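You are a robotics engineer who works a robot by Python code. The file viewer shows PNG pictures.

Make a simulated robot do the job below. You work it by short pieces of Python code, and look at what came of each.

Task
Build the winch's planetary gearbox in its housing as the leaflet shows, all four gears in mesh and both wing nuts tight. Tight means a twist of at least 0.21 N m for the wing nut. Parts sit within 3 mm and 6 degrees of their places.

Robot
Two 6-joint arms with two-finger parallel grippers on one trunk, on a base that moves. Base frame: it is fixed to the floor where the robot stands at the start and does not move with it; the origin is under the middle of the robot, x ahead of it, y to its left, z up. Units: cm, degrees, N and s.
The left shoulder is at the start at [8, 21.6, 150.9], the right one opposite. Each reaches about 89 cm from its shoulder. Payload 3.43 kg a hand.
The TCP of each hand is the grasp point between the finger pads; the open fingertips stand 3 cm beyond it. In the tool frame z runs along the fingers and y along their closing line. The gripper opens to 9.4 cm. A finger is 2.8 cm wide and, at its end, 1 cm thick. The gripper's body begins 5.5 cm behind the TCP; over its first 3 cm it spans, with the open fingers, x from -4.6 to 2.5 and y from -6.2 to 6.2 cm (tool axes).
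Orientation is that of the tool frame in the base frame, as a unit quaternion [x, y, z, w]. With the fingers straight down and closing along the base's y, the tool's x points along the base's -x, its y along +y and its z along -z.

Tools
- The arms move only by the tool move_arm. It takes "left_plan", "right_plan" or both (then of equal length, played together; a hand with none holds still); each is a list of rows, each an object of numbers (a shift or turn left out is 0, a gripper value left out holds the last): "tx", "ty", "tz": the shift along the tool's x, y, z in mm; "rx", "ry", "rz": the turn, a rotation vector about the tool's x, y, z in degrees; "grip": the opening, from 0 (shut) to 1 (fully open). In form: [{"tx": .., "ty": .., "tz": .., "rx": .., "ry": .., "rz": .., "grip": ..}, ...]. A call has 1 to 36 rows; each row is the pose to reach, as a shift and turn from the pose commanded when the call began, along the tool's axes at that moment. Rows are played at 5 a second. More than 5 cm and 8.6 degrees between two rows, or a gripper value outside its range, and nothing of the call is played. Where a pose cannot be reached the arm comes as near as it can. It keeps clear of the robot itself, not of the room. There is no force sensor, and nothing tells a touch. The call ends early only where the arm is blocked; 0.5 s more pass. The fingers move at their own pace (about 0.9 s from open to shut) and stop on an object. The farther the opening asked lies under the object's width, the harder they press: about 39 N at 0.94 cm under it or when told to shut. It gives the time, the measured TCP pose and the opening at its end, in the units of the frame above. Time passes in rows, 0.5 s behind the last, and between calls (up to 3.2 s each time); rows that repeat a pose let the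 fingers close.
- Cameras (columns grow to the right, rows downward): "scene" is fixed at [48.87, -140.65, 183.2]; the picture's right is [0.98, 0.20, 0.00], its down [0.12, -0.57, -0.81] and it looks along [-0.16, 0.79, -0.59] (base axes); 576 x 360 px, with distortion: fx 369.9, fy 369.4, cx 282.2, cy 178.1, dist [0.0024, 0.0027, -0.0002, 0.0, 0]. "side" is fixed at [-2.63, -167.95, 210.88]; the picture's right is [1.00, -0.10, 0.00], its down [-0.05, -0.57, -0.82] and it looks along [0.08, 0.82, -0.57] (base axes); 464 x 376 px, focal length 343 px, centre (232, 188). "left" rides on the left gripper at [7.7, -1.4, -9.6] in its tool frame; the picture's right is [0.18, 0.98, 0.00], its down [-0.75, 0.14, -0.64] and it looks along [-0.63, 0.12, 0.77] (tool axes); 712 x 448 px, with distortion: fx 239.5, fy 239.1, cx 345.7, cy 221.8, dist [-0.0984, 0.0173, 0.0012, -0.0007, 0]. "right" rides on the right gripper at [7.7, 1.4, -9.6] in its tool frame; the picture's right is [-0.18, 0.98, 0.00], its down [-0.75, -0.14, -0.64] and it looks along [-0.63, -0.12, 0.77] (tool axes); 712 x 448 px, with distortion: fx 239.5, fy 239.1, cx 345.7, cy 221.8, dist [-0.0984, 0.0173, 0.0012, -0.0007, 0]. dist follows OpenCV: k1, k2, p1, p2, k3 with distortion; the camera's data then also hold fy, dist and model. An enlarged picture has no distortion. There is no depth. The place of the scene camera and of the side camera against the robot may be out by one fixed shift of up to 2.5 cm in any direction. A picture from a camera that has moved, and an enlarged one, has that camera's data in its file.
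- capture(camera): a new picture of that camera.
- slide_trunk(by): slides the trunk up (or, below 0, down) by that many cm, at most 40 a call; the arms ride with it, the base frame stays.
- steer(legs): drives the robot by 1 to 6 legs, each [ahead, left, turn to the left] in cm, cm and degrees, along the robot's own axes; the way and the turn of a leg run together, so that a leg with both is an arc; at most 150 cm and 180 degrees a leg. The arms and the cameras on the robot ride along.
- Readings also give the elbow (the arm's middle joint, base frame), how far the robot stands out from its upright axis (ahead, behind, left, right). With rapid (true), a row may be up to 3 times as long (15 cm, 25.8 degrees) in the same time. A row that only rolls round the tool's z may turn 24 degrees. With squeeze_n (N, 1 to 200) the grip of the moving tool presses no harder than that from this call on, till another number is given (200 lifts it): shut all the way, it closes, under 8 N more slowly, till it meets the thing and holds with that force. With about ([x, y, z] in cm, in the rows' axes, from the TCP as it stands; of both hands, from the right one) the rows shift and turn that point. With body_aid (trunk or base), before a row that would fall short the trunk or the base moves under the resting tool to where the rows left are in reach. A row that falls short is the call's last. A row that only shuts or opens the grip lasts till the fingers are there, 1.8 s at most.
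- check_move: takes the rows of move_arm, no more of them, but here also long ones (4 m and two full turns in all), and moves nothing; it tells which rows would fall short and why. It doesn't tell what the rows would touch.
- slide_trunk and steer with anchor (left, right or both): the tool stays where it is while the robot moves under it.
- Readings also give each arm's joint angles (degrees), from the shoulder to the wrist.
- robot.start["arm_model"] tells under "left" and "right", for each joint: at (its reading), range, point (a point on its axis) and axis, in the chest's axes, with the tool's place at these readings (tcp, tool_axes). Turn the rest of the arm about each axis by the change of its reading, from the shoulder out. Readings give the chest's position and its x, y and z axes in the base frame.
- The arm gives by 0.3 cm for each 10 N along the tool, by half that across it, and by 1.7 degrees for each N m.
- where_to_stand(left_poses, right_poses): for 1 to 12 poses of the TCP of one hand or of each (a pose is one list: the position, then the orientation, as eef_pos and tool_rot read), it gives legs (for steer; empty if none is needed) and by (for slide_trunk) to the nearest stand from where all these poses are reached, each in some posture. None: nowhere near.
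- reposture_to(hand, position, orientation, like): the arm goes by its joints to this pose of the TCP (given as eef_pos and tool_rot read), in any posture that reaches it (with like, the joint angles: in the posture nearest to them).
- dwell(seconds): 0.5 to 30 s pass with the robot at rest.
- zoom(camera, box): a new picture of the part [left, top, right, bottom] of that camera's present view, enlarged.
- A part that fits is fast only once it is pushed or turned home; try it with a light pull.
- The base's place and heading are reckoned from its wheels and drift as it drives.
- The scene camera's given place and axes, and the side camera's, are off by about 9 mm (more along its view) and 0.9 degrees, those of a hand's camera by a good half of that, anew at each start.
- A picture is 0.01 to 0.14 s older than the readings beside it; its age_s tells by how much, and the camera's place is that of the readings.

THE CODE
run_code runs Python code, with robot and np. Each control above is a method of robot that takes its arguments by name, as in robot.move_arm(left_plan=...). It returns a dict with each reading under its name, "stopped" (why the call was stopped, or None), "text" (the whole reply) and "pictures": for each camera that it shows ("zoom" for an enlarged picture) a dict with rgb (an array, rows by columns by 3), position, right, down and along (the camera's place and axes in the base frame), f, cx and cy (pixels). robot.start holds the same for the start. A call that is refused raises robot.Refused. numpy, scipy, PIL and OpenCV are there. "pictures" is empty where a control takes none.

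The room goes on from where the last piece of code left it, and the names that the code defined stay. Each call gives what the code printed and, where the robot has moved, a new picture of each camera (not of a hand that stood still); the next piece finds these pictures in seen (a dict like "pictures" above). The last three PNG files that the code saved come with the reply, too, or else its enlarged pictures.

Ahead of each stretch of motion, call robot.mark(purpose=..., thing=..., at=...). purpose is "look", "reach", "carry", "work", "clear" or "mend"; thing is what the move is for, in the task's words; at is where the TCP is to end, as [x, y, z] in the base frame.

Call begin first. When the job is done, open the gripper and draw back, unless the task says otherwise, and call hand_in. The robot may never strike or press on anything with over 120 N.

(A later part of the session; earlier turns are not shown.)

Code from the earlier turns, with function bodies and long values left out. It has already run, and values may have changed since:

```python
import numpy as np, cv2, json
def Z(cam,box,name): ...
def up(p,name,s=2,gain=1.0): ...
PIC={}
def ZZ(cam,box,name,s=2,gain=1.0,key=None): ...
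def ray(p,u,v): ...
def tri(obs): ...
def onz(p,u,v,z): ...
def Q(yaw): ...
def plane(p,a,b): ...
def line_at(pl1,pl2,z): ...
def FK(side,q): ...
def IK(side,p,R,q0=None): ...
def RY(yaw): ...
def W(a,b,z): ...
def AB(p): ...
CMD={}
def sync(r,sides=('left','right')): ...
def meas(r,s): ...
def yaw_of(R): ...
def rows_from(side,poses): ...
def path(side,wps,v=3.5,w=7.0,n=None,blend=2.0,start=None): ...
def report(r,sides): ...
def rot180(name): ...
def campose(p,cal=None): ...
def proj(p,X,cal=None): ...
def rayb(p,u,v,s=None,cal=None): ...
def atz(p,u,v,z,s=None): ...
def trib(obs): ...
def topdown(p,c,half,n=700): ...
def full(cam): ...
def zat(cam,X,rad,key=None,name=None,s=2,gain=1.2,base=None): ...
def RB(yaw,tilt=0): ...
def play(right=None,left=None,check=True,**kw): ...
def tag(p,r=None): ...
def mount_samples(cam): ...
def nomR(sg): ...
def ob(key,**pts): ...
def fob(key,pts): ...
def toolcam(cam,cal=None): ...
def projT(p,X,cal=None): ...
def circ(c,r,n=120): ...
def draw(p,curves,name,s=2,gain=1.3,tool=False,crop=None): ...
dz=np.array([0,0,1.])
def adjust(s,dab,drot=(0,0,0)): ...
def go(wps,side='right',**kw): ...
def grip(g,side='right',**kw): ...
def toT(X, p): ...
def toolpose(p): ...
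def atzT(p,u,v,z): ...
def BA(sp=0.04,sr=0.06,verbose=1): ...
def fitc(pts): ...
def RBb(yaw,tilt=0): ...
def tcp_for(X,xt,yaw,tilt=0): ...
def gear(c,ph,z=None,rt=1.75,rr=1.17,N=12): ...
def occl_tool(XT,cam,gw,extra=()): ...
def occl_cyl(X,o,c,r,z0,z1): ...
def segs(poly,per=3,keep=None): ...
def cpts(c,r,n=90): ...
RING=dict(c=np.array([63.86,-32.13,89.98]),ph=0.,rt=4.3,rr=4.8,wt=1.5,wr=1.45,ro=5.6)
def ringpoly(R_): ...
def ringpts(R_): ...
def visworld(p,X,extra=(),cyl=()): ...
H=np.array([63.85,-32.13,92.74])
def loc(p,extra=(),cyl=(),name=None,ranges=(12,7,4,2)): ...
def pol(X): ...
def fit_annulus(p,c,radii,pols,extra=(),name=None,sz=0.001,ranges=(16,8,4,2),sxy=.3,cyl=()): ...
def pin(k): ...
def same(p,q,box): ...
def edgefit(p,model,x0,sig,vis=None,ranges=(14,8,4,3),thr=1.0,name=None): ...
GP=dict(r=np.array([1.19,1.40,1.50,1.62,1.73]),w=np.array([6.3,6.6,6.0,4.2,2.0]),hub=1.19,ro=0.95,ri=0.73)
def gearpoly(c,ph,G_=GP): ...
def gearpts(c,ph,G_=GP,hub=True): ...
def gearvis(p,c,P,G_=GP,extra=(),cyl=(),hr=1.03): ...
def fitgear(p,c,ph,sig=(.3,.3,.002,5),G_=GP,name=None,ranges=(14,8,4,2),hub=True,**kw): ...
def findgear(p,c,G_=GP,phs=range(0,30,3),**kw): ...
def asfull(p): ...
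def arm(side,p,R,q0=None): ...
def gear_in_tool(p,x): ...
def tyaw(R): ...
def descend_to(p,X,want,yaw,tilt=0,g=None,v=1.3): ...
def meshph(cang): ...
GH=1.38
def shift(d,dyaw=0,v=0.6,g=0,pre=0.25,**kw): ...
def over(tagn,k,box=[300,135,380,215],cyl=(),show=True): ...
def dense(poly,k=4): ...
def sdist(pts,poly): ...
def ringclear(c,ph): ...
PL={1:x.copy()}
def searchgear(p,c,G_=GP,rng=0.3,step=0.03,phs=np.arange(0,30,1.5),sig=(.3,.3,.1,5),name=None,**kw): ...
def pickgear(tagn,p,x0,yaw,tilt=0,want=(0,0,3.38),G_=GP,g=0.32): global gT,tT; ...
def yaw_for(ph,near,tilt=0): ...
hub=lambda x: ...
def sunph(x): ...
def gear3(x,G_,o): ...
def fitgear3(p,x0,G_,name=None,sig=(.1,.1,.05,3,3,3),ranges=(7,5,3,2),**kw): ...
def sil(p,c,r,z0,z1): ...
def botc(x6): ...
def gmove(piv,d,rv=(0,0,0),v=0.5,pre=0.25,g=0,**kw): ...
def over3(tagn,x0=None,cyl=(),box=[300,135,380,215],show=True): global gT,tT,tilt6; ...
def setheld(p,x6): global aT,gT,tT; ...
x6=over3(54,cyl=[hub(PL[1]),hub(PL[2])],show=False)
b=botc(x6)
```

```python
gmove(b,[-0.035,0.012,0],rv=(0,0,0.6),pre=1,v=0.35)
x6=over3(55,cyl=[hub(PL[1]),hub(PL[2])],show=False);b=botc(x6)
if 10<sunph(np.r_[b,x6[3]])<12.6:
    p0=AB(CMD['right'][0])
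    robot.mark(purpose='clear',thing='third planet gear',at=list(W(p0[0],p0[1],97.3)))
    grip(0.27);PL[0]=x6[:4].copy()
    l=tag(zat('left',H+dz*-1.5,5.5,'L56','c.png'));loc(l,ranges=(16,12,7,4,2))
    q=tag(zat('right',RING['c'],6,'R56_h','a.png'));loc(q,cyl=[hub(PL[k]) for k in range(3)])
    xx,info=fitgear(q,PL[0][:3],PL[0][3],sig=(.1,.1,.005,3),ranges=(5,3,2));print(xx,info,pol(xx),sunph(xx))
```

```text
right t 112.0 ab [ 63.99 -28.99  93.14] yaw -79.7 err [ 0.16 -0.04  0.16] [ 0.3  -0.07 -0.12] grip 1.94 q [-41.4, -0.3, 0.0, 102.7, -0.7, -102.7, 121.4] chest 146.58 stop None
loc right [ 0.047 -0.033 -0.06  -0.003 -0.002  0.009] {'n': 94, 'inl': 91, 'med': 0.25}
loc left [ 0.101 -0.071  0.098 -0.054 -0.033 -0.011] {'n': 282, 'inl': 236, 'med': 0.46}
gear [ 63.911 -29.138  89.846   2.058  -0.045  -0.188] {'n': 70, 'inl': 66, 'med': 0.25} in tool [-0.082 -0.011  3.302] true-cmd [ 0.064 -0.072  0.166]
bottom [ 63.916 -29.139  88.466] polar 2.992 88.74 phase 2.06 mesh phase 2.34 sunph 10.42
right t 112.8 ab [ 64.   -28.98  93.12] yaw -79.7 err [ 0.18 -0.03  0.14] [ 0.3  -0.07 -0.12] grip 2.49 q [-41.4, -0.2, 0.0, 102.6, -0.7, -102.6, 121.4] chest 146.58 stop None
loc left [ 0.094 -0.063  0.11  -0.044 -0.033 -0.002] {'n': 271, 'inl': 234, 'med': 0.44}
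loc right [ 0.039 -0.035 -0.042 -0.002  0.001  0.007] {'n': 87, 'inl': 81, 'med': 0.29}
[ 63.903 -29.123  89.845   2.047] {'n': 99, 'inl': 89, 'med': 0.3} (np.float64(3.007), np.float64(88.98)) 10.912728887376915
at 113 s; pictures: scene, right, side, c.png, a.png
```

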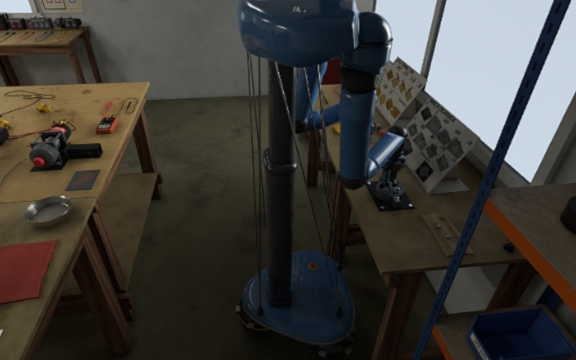

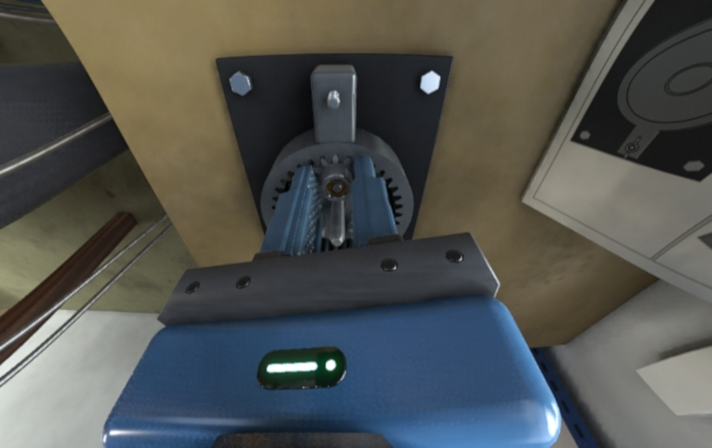

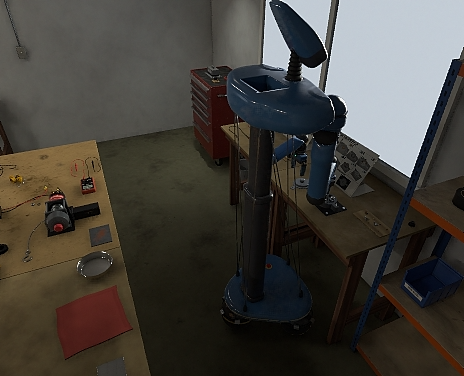

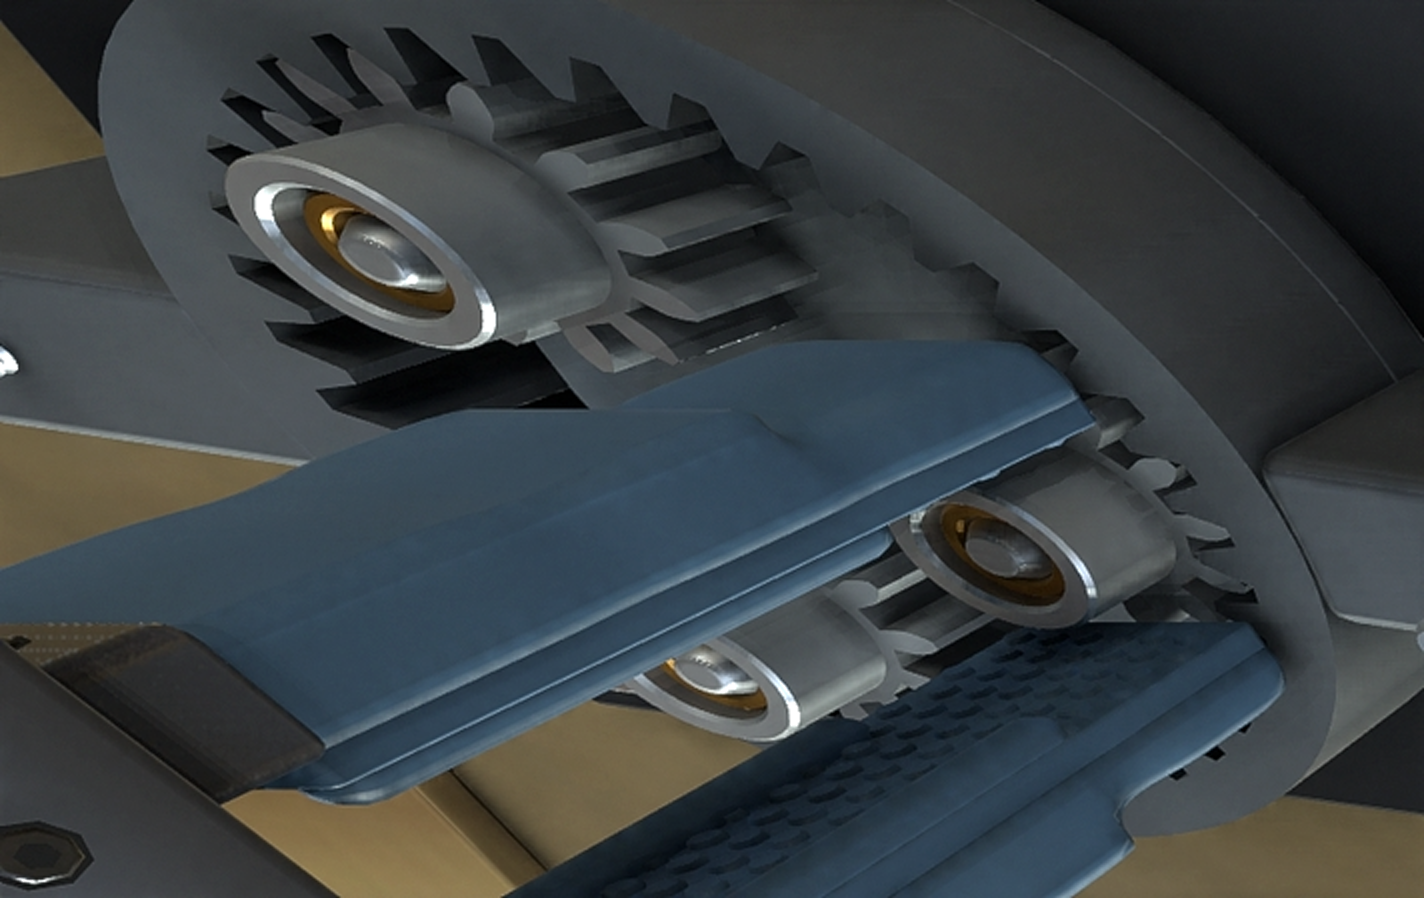

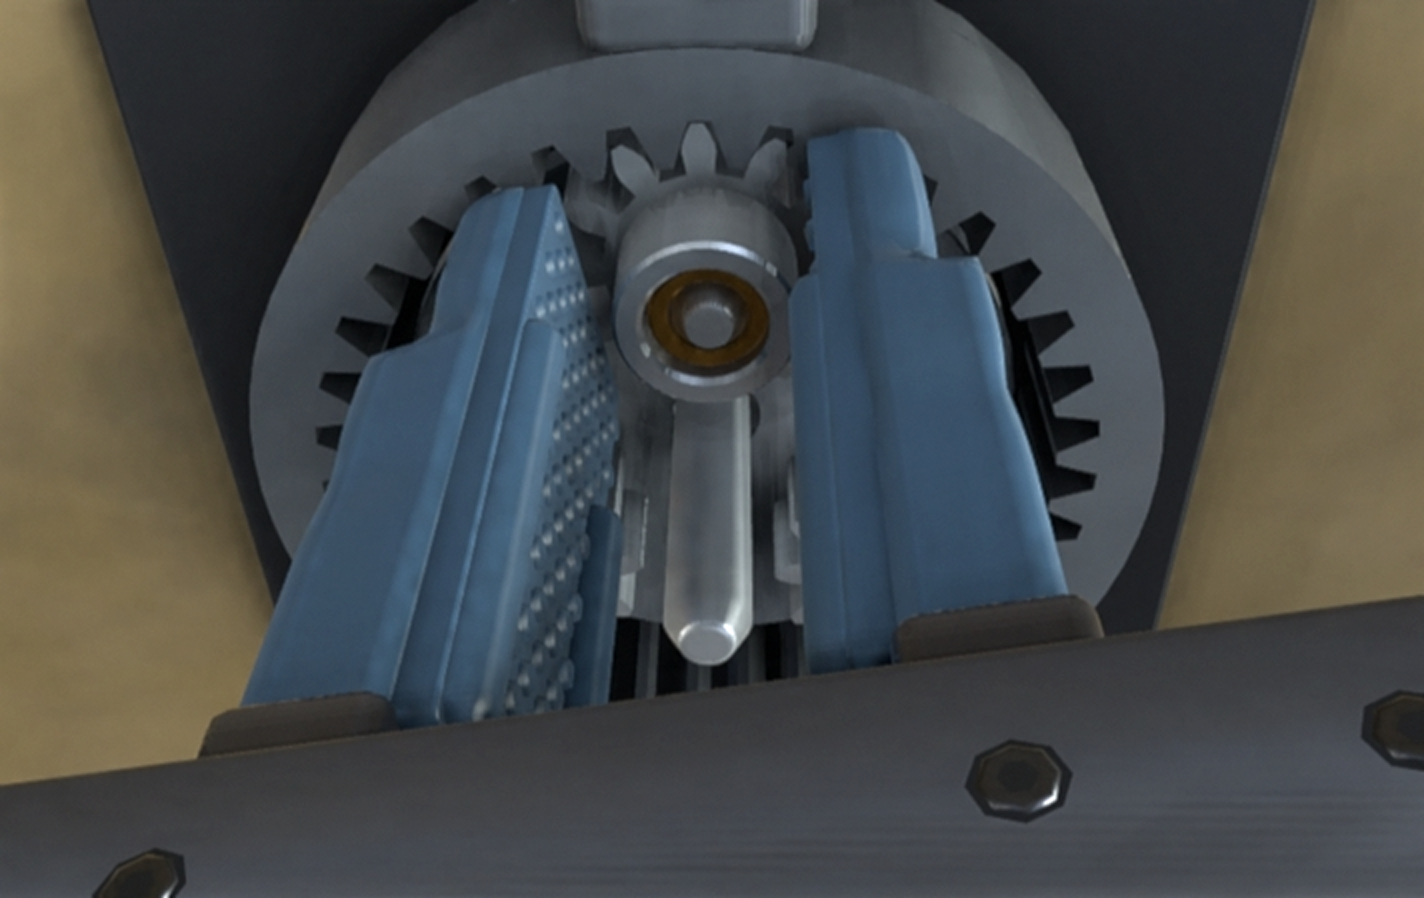

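```python
PL[0]=xx.copy()
GS=dict(GP);GS.update(ro=0.97,ri=0.6)
for k in ('R10_s','R11_s'):
    p=PIC[k];print(k,campose(p)[0],p['rgb'].shape)
    xs,info=searchgear(p,[95.4,-67.3,87.3],GS,rng=.45,name='a.png' if k=='R10_s' else 'b.png')
for yaw in (-5,-14,-25):
    T=tcp_for((95.4,-67.3,87.3),(1.0,0,3.15),yaw,9);q,e,pts=arm('right',T,RB(yaw,9));print(yaw,T,q.round(1),e,[x_.round(1) for x_ in pts])
```

```text
R10_s [ 86.19  -53.267 103.966] (449, 712, 3)
gear [ 95.386 -67.366  87.239  20.606] {'n': 146, 'inl': 140, 'med': 0.28}
R11_s [ 86.594 -52.835  99.602] (449, 712, 3)
gear [ 95.386 -67.364  87.273  20.576] {'n': 148, 'inl': 129, 'med': 0.3}
-5 [ 95.893 -67.343  90.568] [ 15.4  43.6   0.   30.4   1.7 -65.2 -10.5] 1.391108727112521e-12 [array([ 37.4, -52.4, 157. ]), array([ 37.4, -52.4, 146.8]), array([ 44.7, -54.3, 138.9]), array([ 64.2, -59.5, 123.1]), array([ 72.6, -61.7, 116.7]), array([ 92.7, -67.1, 110.8]), array([ 93.8, -67.2, 103.9])]
-14 [ 95.88  -67.42   90.568] [ 15.   43.4   0.   30.8   0.1 -65.2  -0.5] 4.273023487135795e-13 [array([ 37.4, -52.4, 157. ]), array([ 37.4, -52.4, 146.8]), array([ 44.7, -54.2, 138.9]), array([ 64.2, -59.3, 123. ]), array([ 72.6, -61.5, 116.7]), array([ 92.8, -66.6, 110.8]), array([ 93.8, -66.9, 103.9])]
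-25 [ 95.849 -67.509  90.568] [ 14.4  43.6   0.   30.4  -1.9 -65.2  11.7] 1.3804434708751838e-12 [array([ 37.4, -52.4, 157. ]), array([ 37.4, -52.4, 146.8]), array([ 44.7, -54.2, 138.9]), array([ 64.3, -59. , 123.1]), array([ 72.8, -61.2, 116.8]), array([ 92.9, -66.2, 110.8]), array([ 93.9, -66.6, 103.9])]
at 113 s; pictures: a.png, b.png
```

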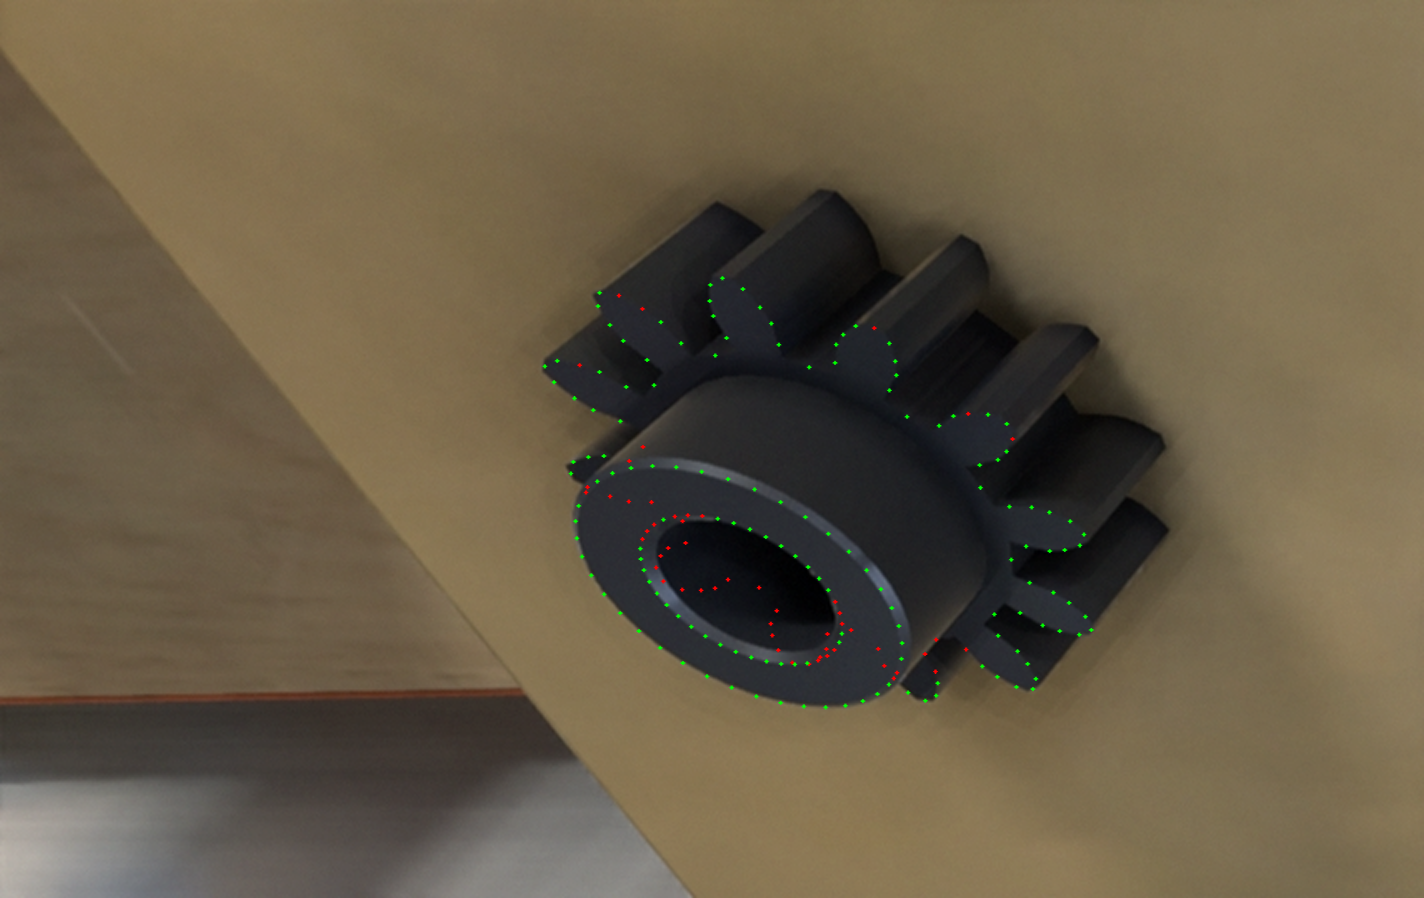

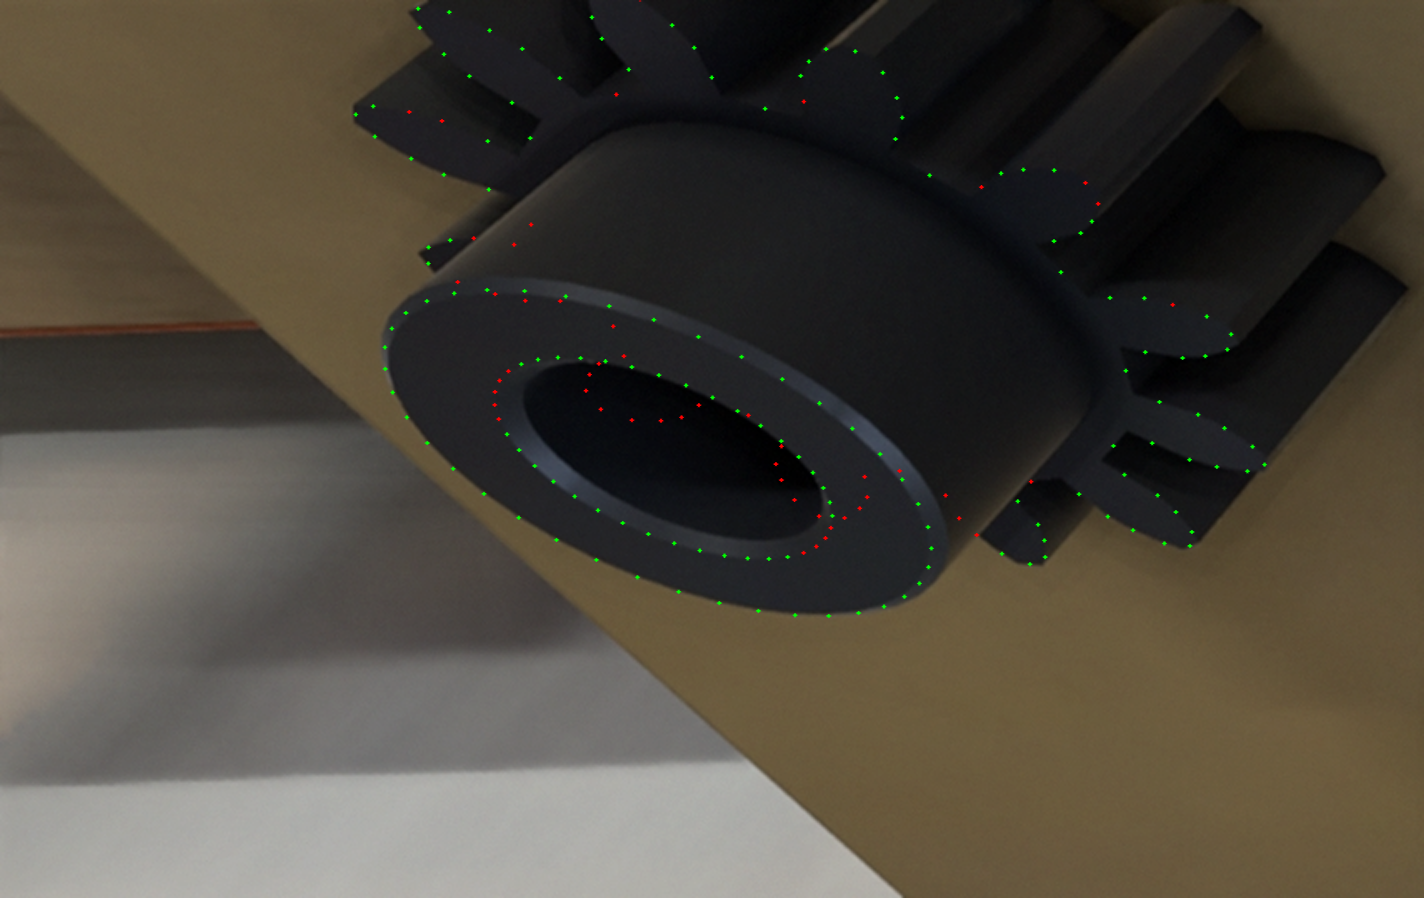

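```python
XS=np.array([95.386,-67.365,87.3]);ys=-21.4;WS=(1.05,0,3.35);T=tcp_for(XS,WS,ys,9);p0=AB(CMD['right'][0]);y0=tyaw(CMD['right'][1]) if False else -79.6
robot.mark(purpose='reach',thing='sun gear',at=list(W(*T)))
r=go([((p0[0],p0[1],97.3),(y0,1),0.27),((80,-49,97.6),(-45,5),0.32),((T[0]-1.8,T[1]+1.2,96.3),(ys,9),0.32),((T[0],T[1],93.9),(ys,9),0.32)])
p=tag(zat('right',XS,3.0,'R57'));GCUR=GS
xs,info=searchgear(p,XS,GS,rng=.45,name='a.png')
l=tag(zat('left',H+dz*-2.5,5.5,'L57','c.png'));loc(l,ranges=(16,12,7,4,2))
for k in (0,1,2):
    xx,info=fitgear(l,np.r_[PL[k][:2],89.85],PL[k][3],sig=(.1,.1,.001,3),ranges=(7,5,3,2),G_=GP);print(k,xx,info,pol(xx),sunph(xx))
```

```text
right t 117.4 ab [ 95.88 -67.74  93.78] yaw -21.46 err [ 0.02 -0.19 -0.12] [ 0.41  0.03 -0.06] grip 3.01 q [14.9, 39.8, 0.0, 44.0, -0.7, -74.9, 7.1] chest 146.57 stop None
gear [ 95.403 -67.317  87.365  20.558] {'n': 150, 'inl': 134, 'med': 0.29}
loc left [ 0.094 -0.074  0.081 -0.057 -0.08  -0.017] {'n': 334, 'inl': 303, 'med': 0.27}
0 [ 63.899 -29.121  89.85    2.19 ] {'n': 155, 'inl': 143, 'med': 0.22} (np.float64(3.01), np.float64(89.06)) 10.93042030088003
1 [ 61.189 -33.62   89.85    2.425] {'n': 158, 'inl': 145, 'med': 0.25} (np.float64(3.05), np.float64(-150.76)) 11.055198670484401
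2 [ 66.389 -33.694  89.85    1.127] {'n': 125, 'inl': 114, 'med': 0.24} (np.float64(2.982), np.float64(-31.64)) 10.59262538990356
at 117 s; pictures: scene, right, side, a.png, c.png
```

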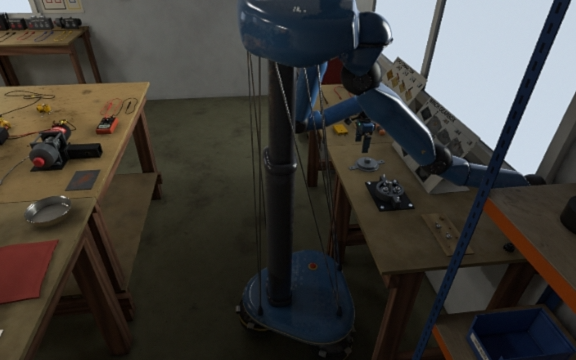

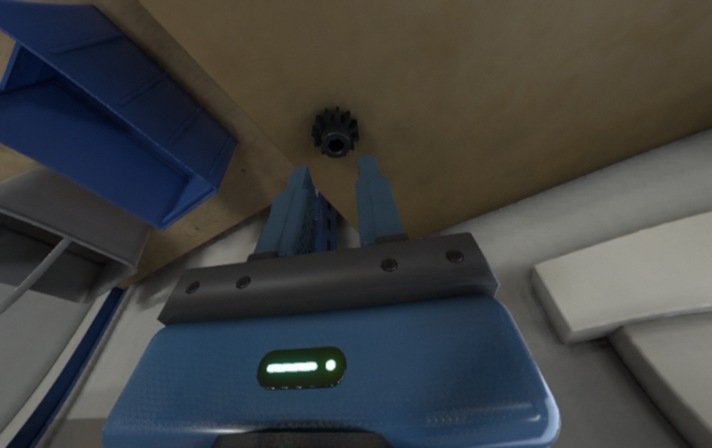

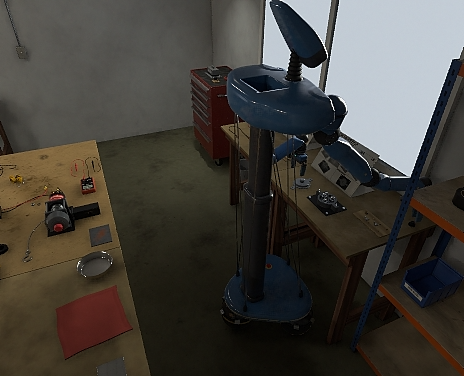

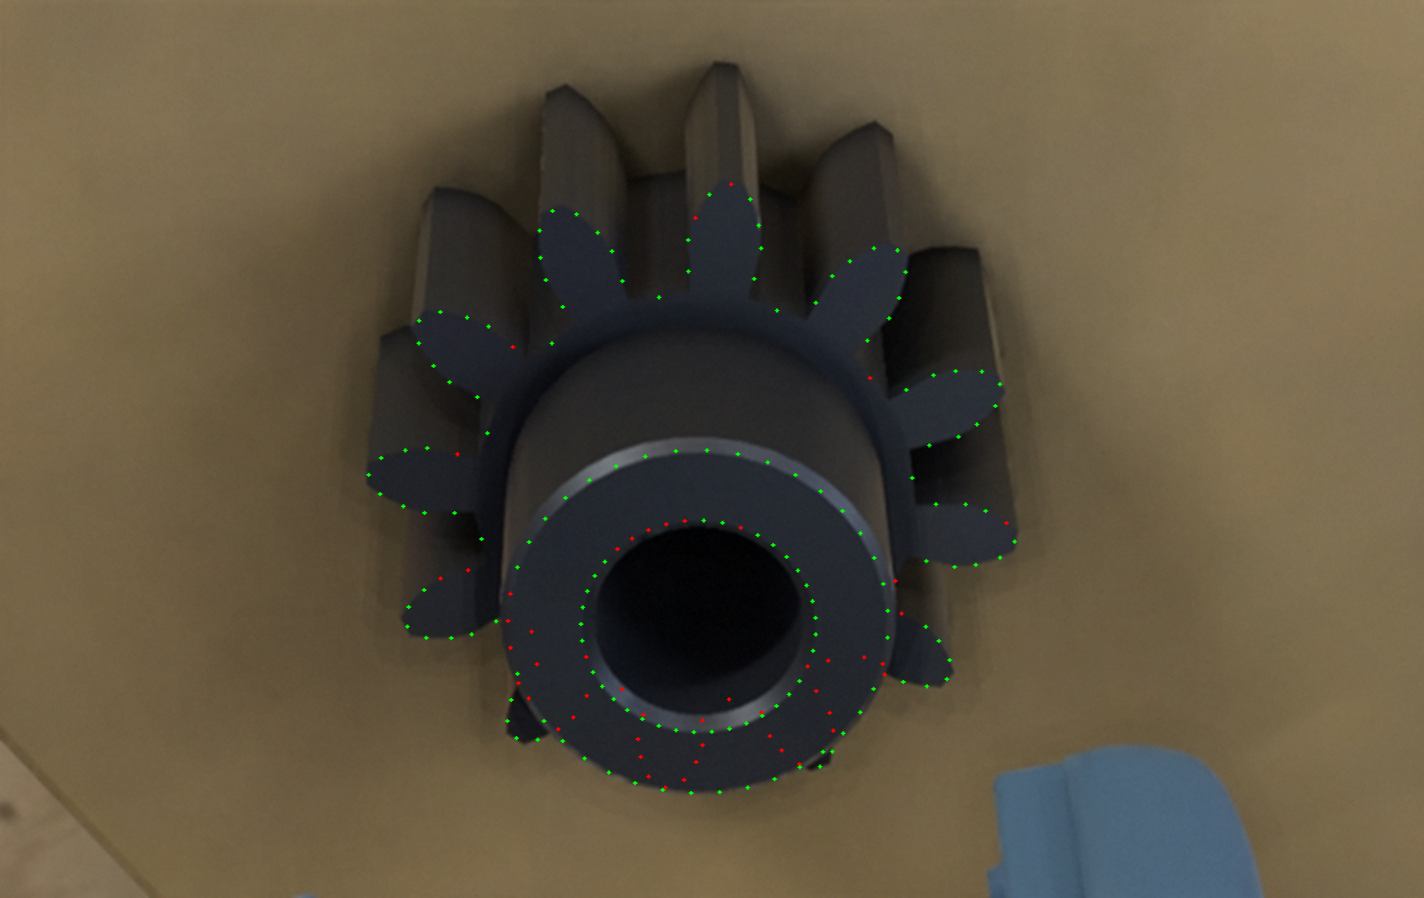

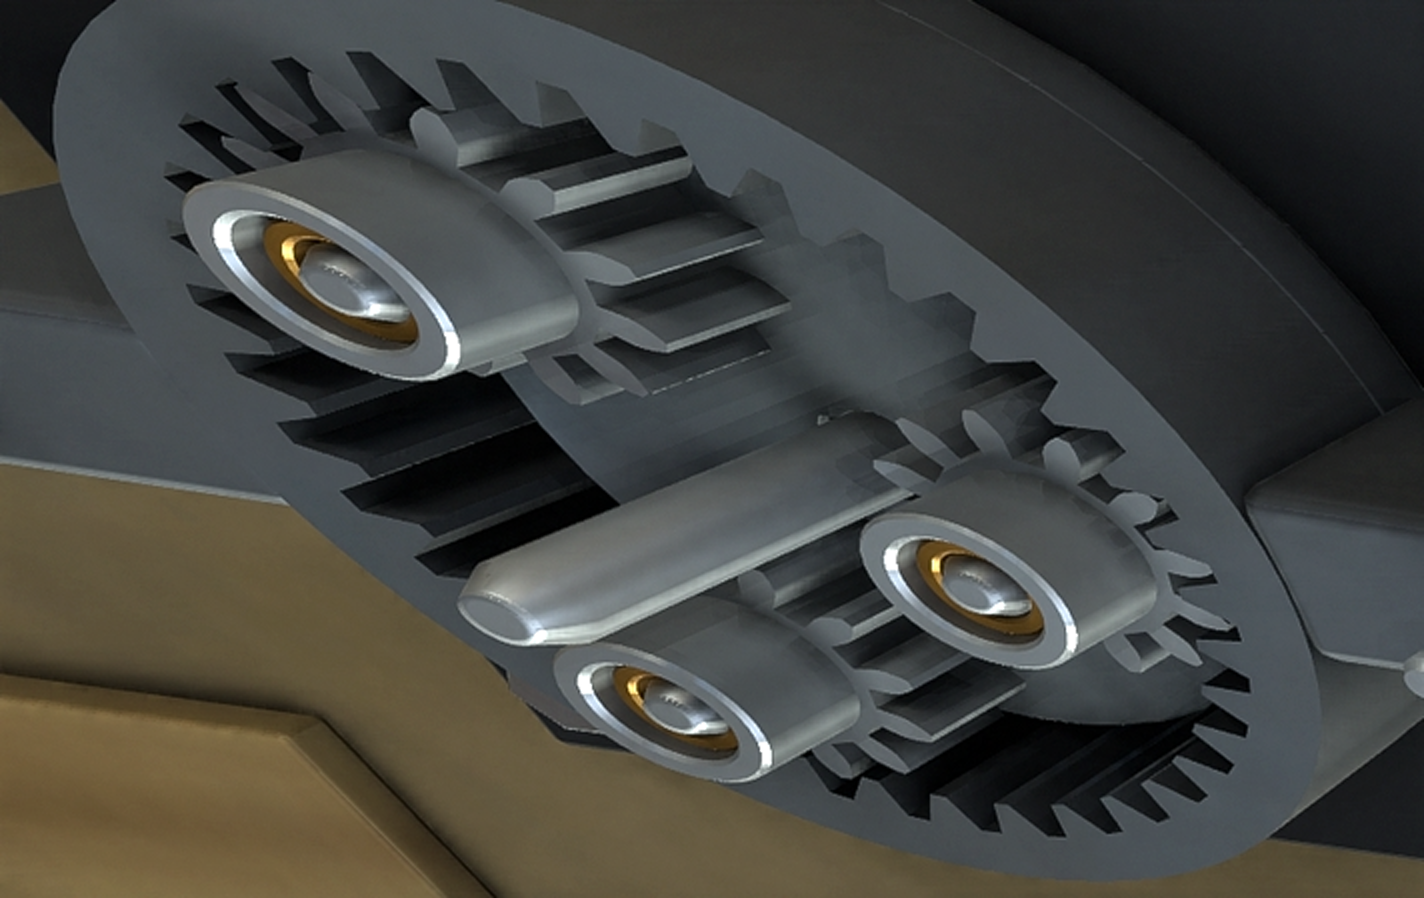

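```python
for k,v_ in ((0,[63.899,-29.121,89.85,2.15]),(1,[61.19,-33.62,89.85,2.42]),(2,[66.389,-33.694,89.85,1.0])): PL[k]=np.array(v_)
BX=[298,122,378,202]
descend_to(p,xs[:3],WS,ys,9,g=0.32)
p=tag(dict(robot.zoom(camera='right',box=BX)['pictures']['zoom'],cam='right',s=2));PIC['R58_a']=p
P,R=toolpose(p);x1,info=searchgear(p,P+R@np.array(WS),GS,rng=.21,phs=xs[3]+np.array([-1.5,0,1.5]),name='b.png');gT=toT(x1[:3],p);print('in tool',gT)
if abs(gT[1])<0.25 and 0.85<gT[0]<1.13 and 3.2<gT[2]<3.5 and info['inl']>70:
    grip(0.0,squeeze_n=25)
    p=tag(dict(robot.zoom(camera='right',box=BX)['pictures']['zoom'],cam='right',s=2));PIC['R58_b']=p
    P,R=toolpose(p);x2,info=searchgear(p,P+R@(gT*[1,0,1]),GS,rng=.06,step=.02,phs=x1[3]+np.arange(-4,4.1,1),sig=(.1,.1,.02,5))
    x6,info=fitgear3(p,x2,GS,name='a.png',ranges=(5,3,2));print(x6,info);setheld(p,x6)
```

```text
right t 118.9 ab [ 95.85 -67.34  90.62] yaw -21.46 err [-0.01 -0.01 -0.17] [ 0.41  0.03 -0.06] grip 3.01 q [14.6, 42.7, 0.0, 32.7, -0.8, -66.5, 7.6] chest 146.57 stop None
gear [ 95.295 -67.204  87.257  20.654] {'n': 124, 'inl': 102, 'med': 0.37}
in tool [ 1.06  -0.087  3.368]
right t 119.8 ab [ 95.88 -67.35  90.64] yaw -21.46 err [ 0.02 -0.02 -0.15] [ 0.42  0.15 -0.06] grip 1.96 q [14.6, 42.9, 0.0, 32.2, -0.8, -66.4, 7.6] chest 146.58 stop None
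gear [ 95.439 -67.182  87.277  20.667] {'n': 90, 'inl': 73, 'med': 0.42}
[ 95.411 -67.173  87.297  20.343   0.026   1.196] {'n': 123, 'inl': 109, 'med': 0.26}
[ 0.991 -0.028  3.353] [-0.736  0.666  0.118] [-0.173  0.013 -0.985]
at 120 s; pictures: scene, right, side, b.png, a.png
```

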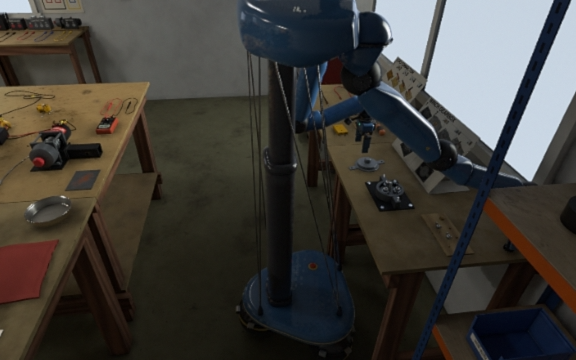

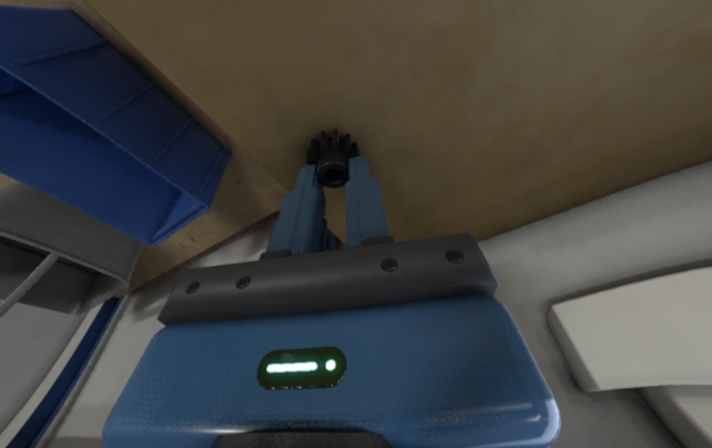

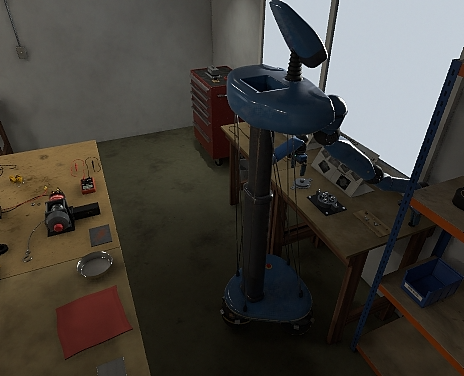

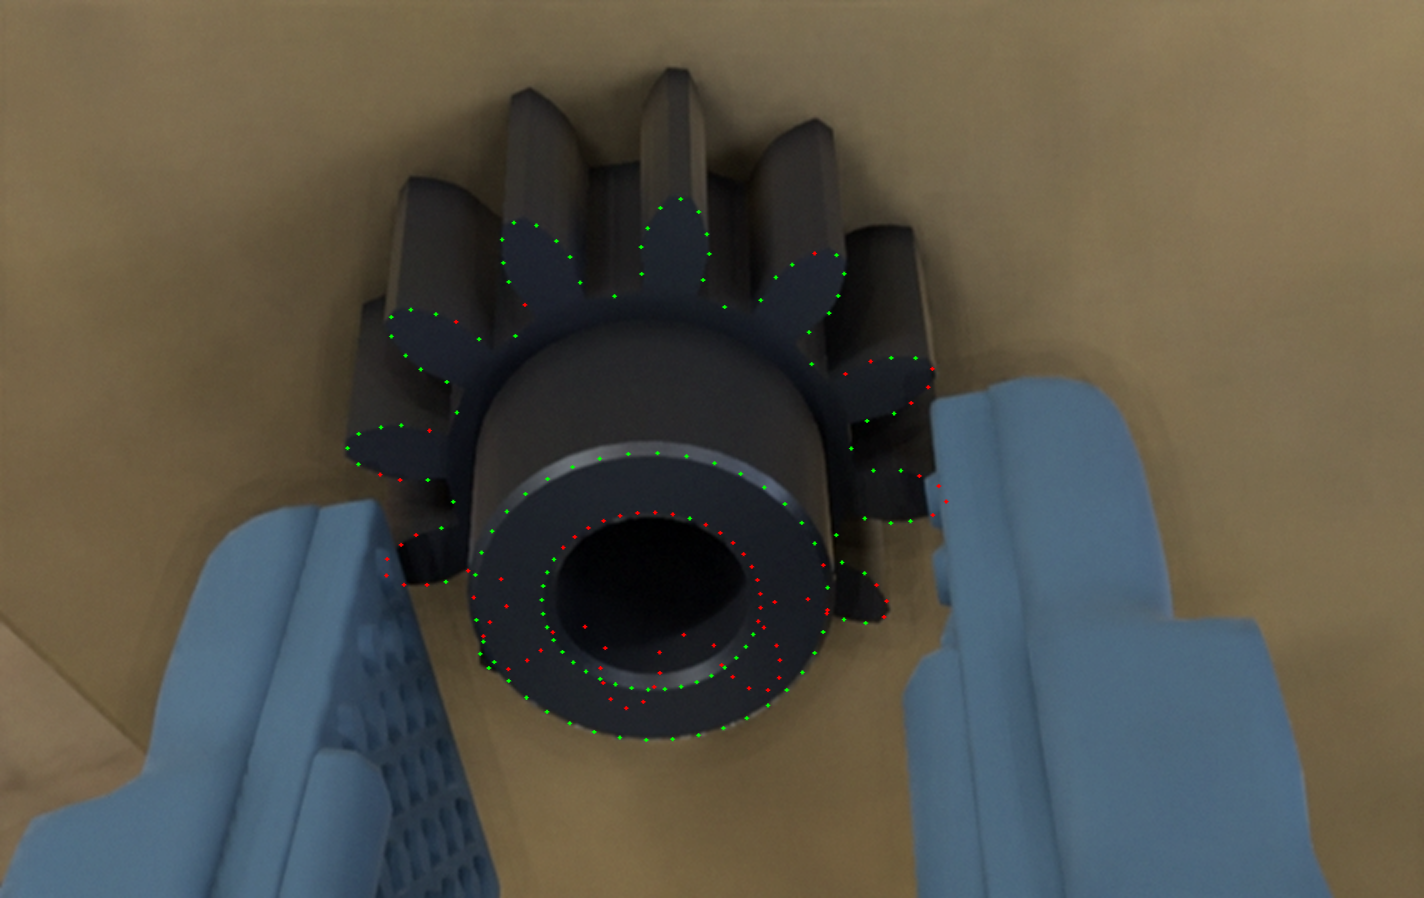

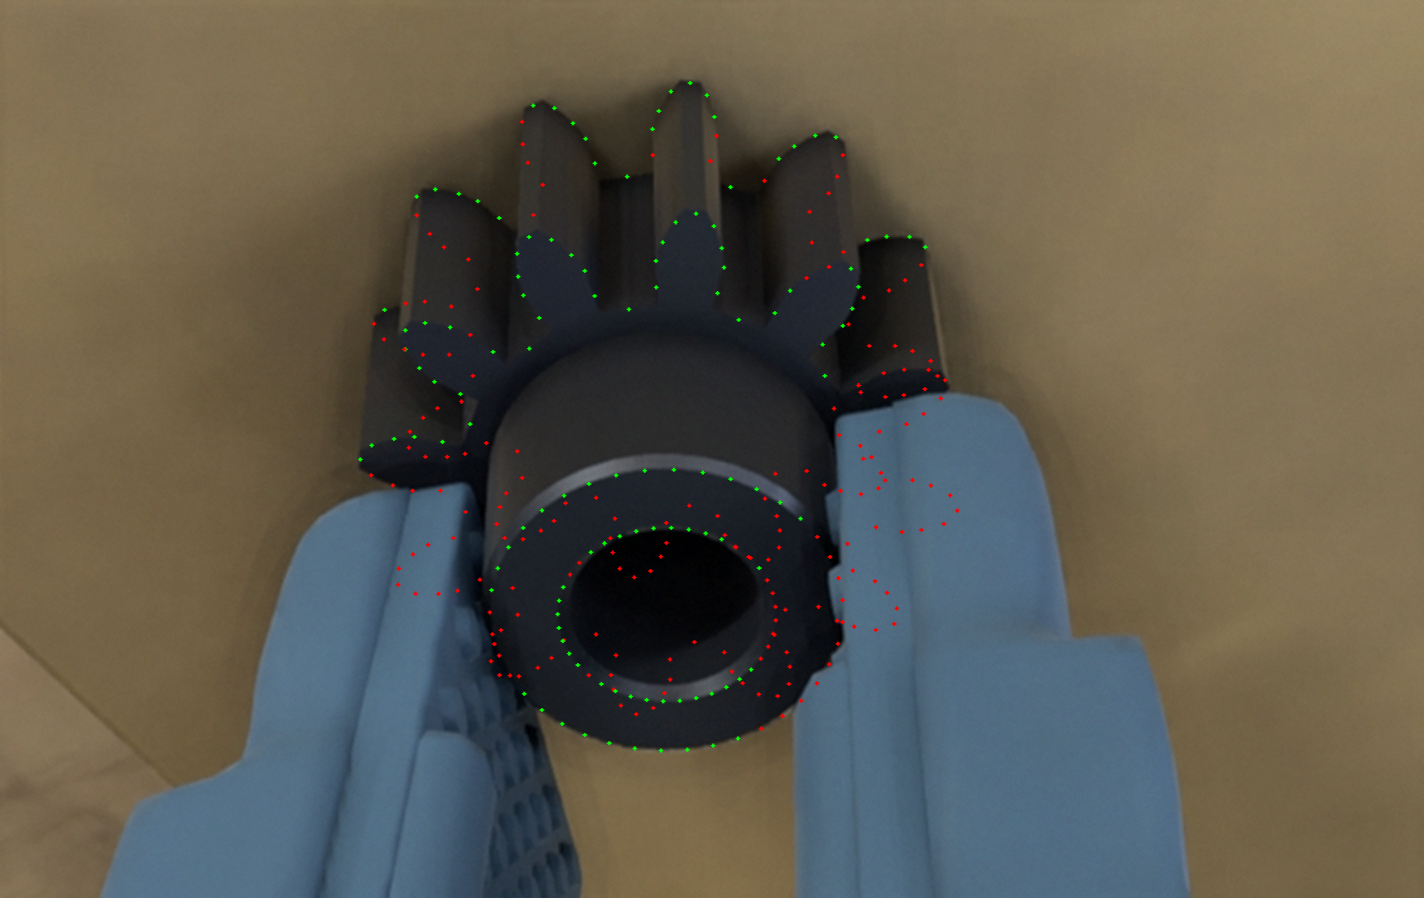

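```python
ts=9.6;yawp=yaw_for(10.9,-31,ts);T=tcp_for([*H[:2],93.1+GH],gT,yawp,ts);print(yawp,T)
p0=AB(CMD['right'][0])
robot.mark(purpose='carry',thing='sun gear',at=list(W(*tcp_for([*H[:2],88.47+GH],gT,yawp,ts))))
r=go([((p0[0]-0.3,p0[1]+0.1,94.5),(ys,9),0),((84,-55,98.2),(-25,9),0),((T[0]+2.5,T[1]-2.5,98.9),(yawp,ts),0),((T[0],T[1],98.8),(yawp,ts),0),(T,(yawp,ts),0)],blend=1.2)
HUBS=[hub(PL[k]) for k in range(3)]
x6=over3(59,cyl=HUBS,box=BX);b=botc(x6);print('offset',H[:2]-b[:2])
```

```text
-30.897850868845573 [ 64.223 -32.321  97.951]
right t 124.1 ab [ 64.28 -32.3   97.94] yaw -30.8 err [ 0.06  0.02 -0.01] [ 0.41 -0.03  0.09] grip 1.95 q [-41.8, -3.9, 0.0, 115.0, -9.4, -107.7, 69.9] chest 146.57 stop None
loc right [-0.011  0.024  0.057  0.008 -0.014  0.012] {'n': 268, 'inl': 256, 'med': 0.25}
loc left [ 0.073 -0.066  0.093 -0.054 -0.078 -0.008] {'n': 333, 'inl': 297, 'med': 0.26}
gear [ 63.909 -32.141  94.593  10.914  -0.236   0.495] {'n': 120, 'inl': 109, 'med': 0.28} in tool [ 0.985 -0.03   3.348] true-cmd [ 0.053 -0.03   0.106]
bottom [ 63.897 -32.147  93.213] polar 0.05 -19.18 phase 10.91 mesh phase 8.18 sunph 25.73
offset [-0.047  0.017]
at 124 s; pictures: scene, right, side, a.png, c.png
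```

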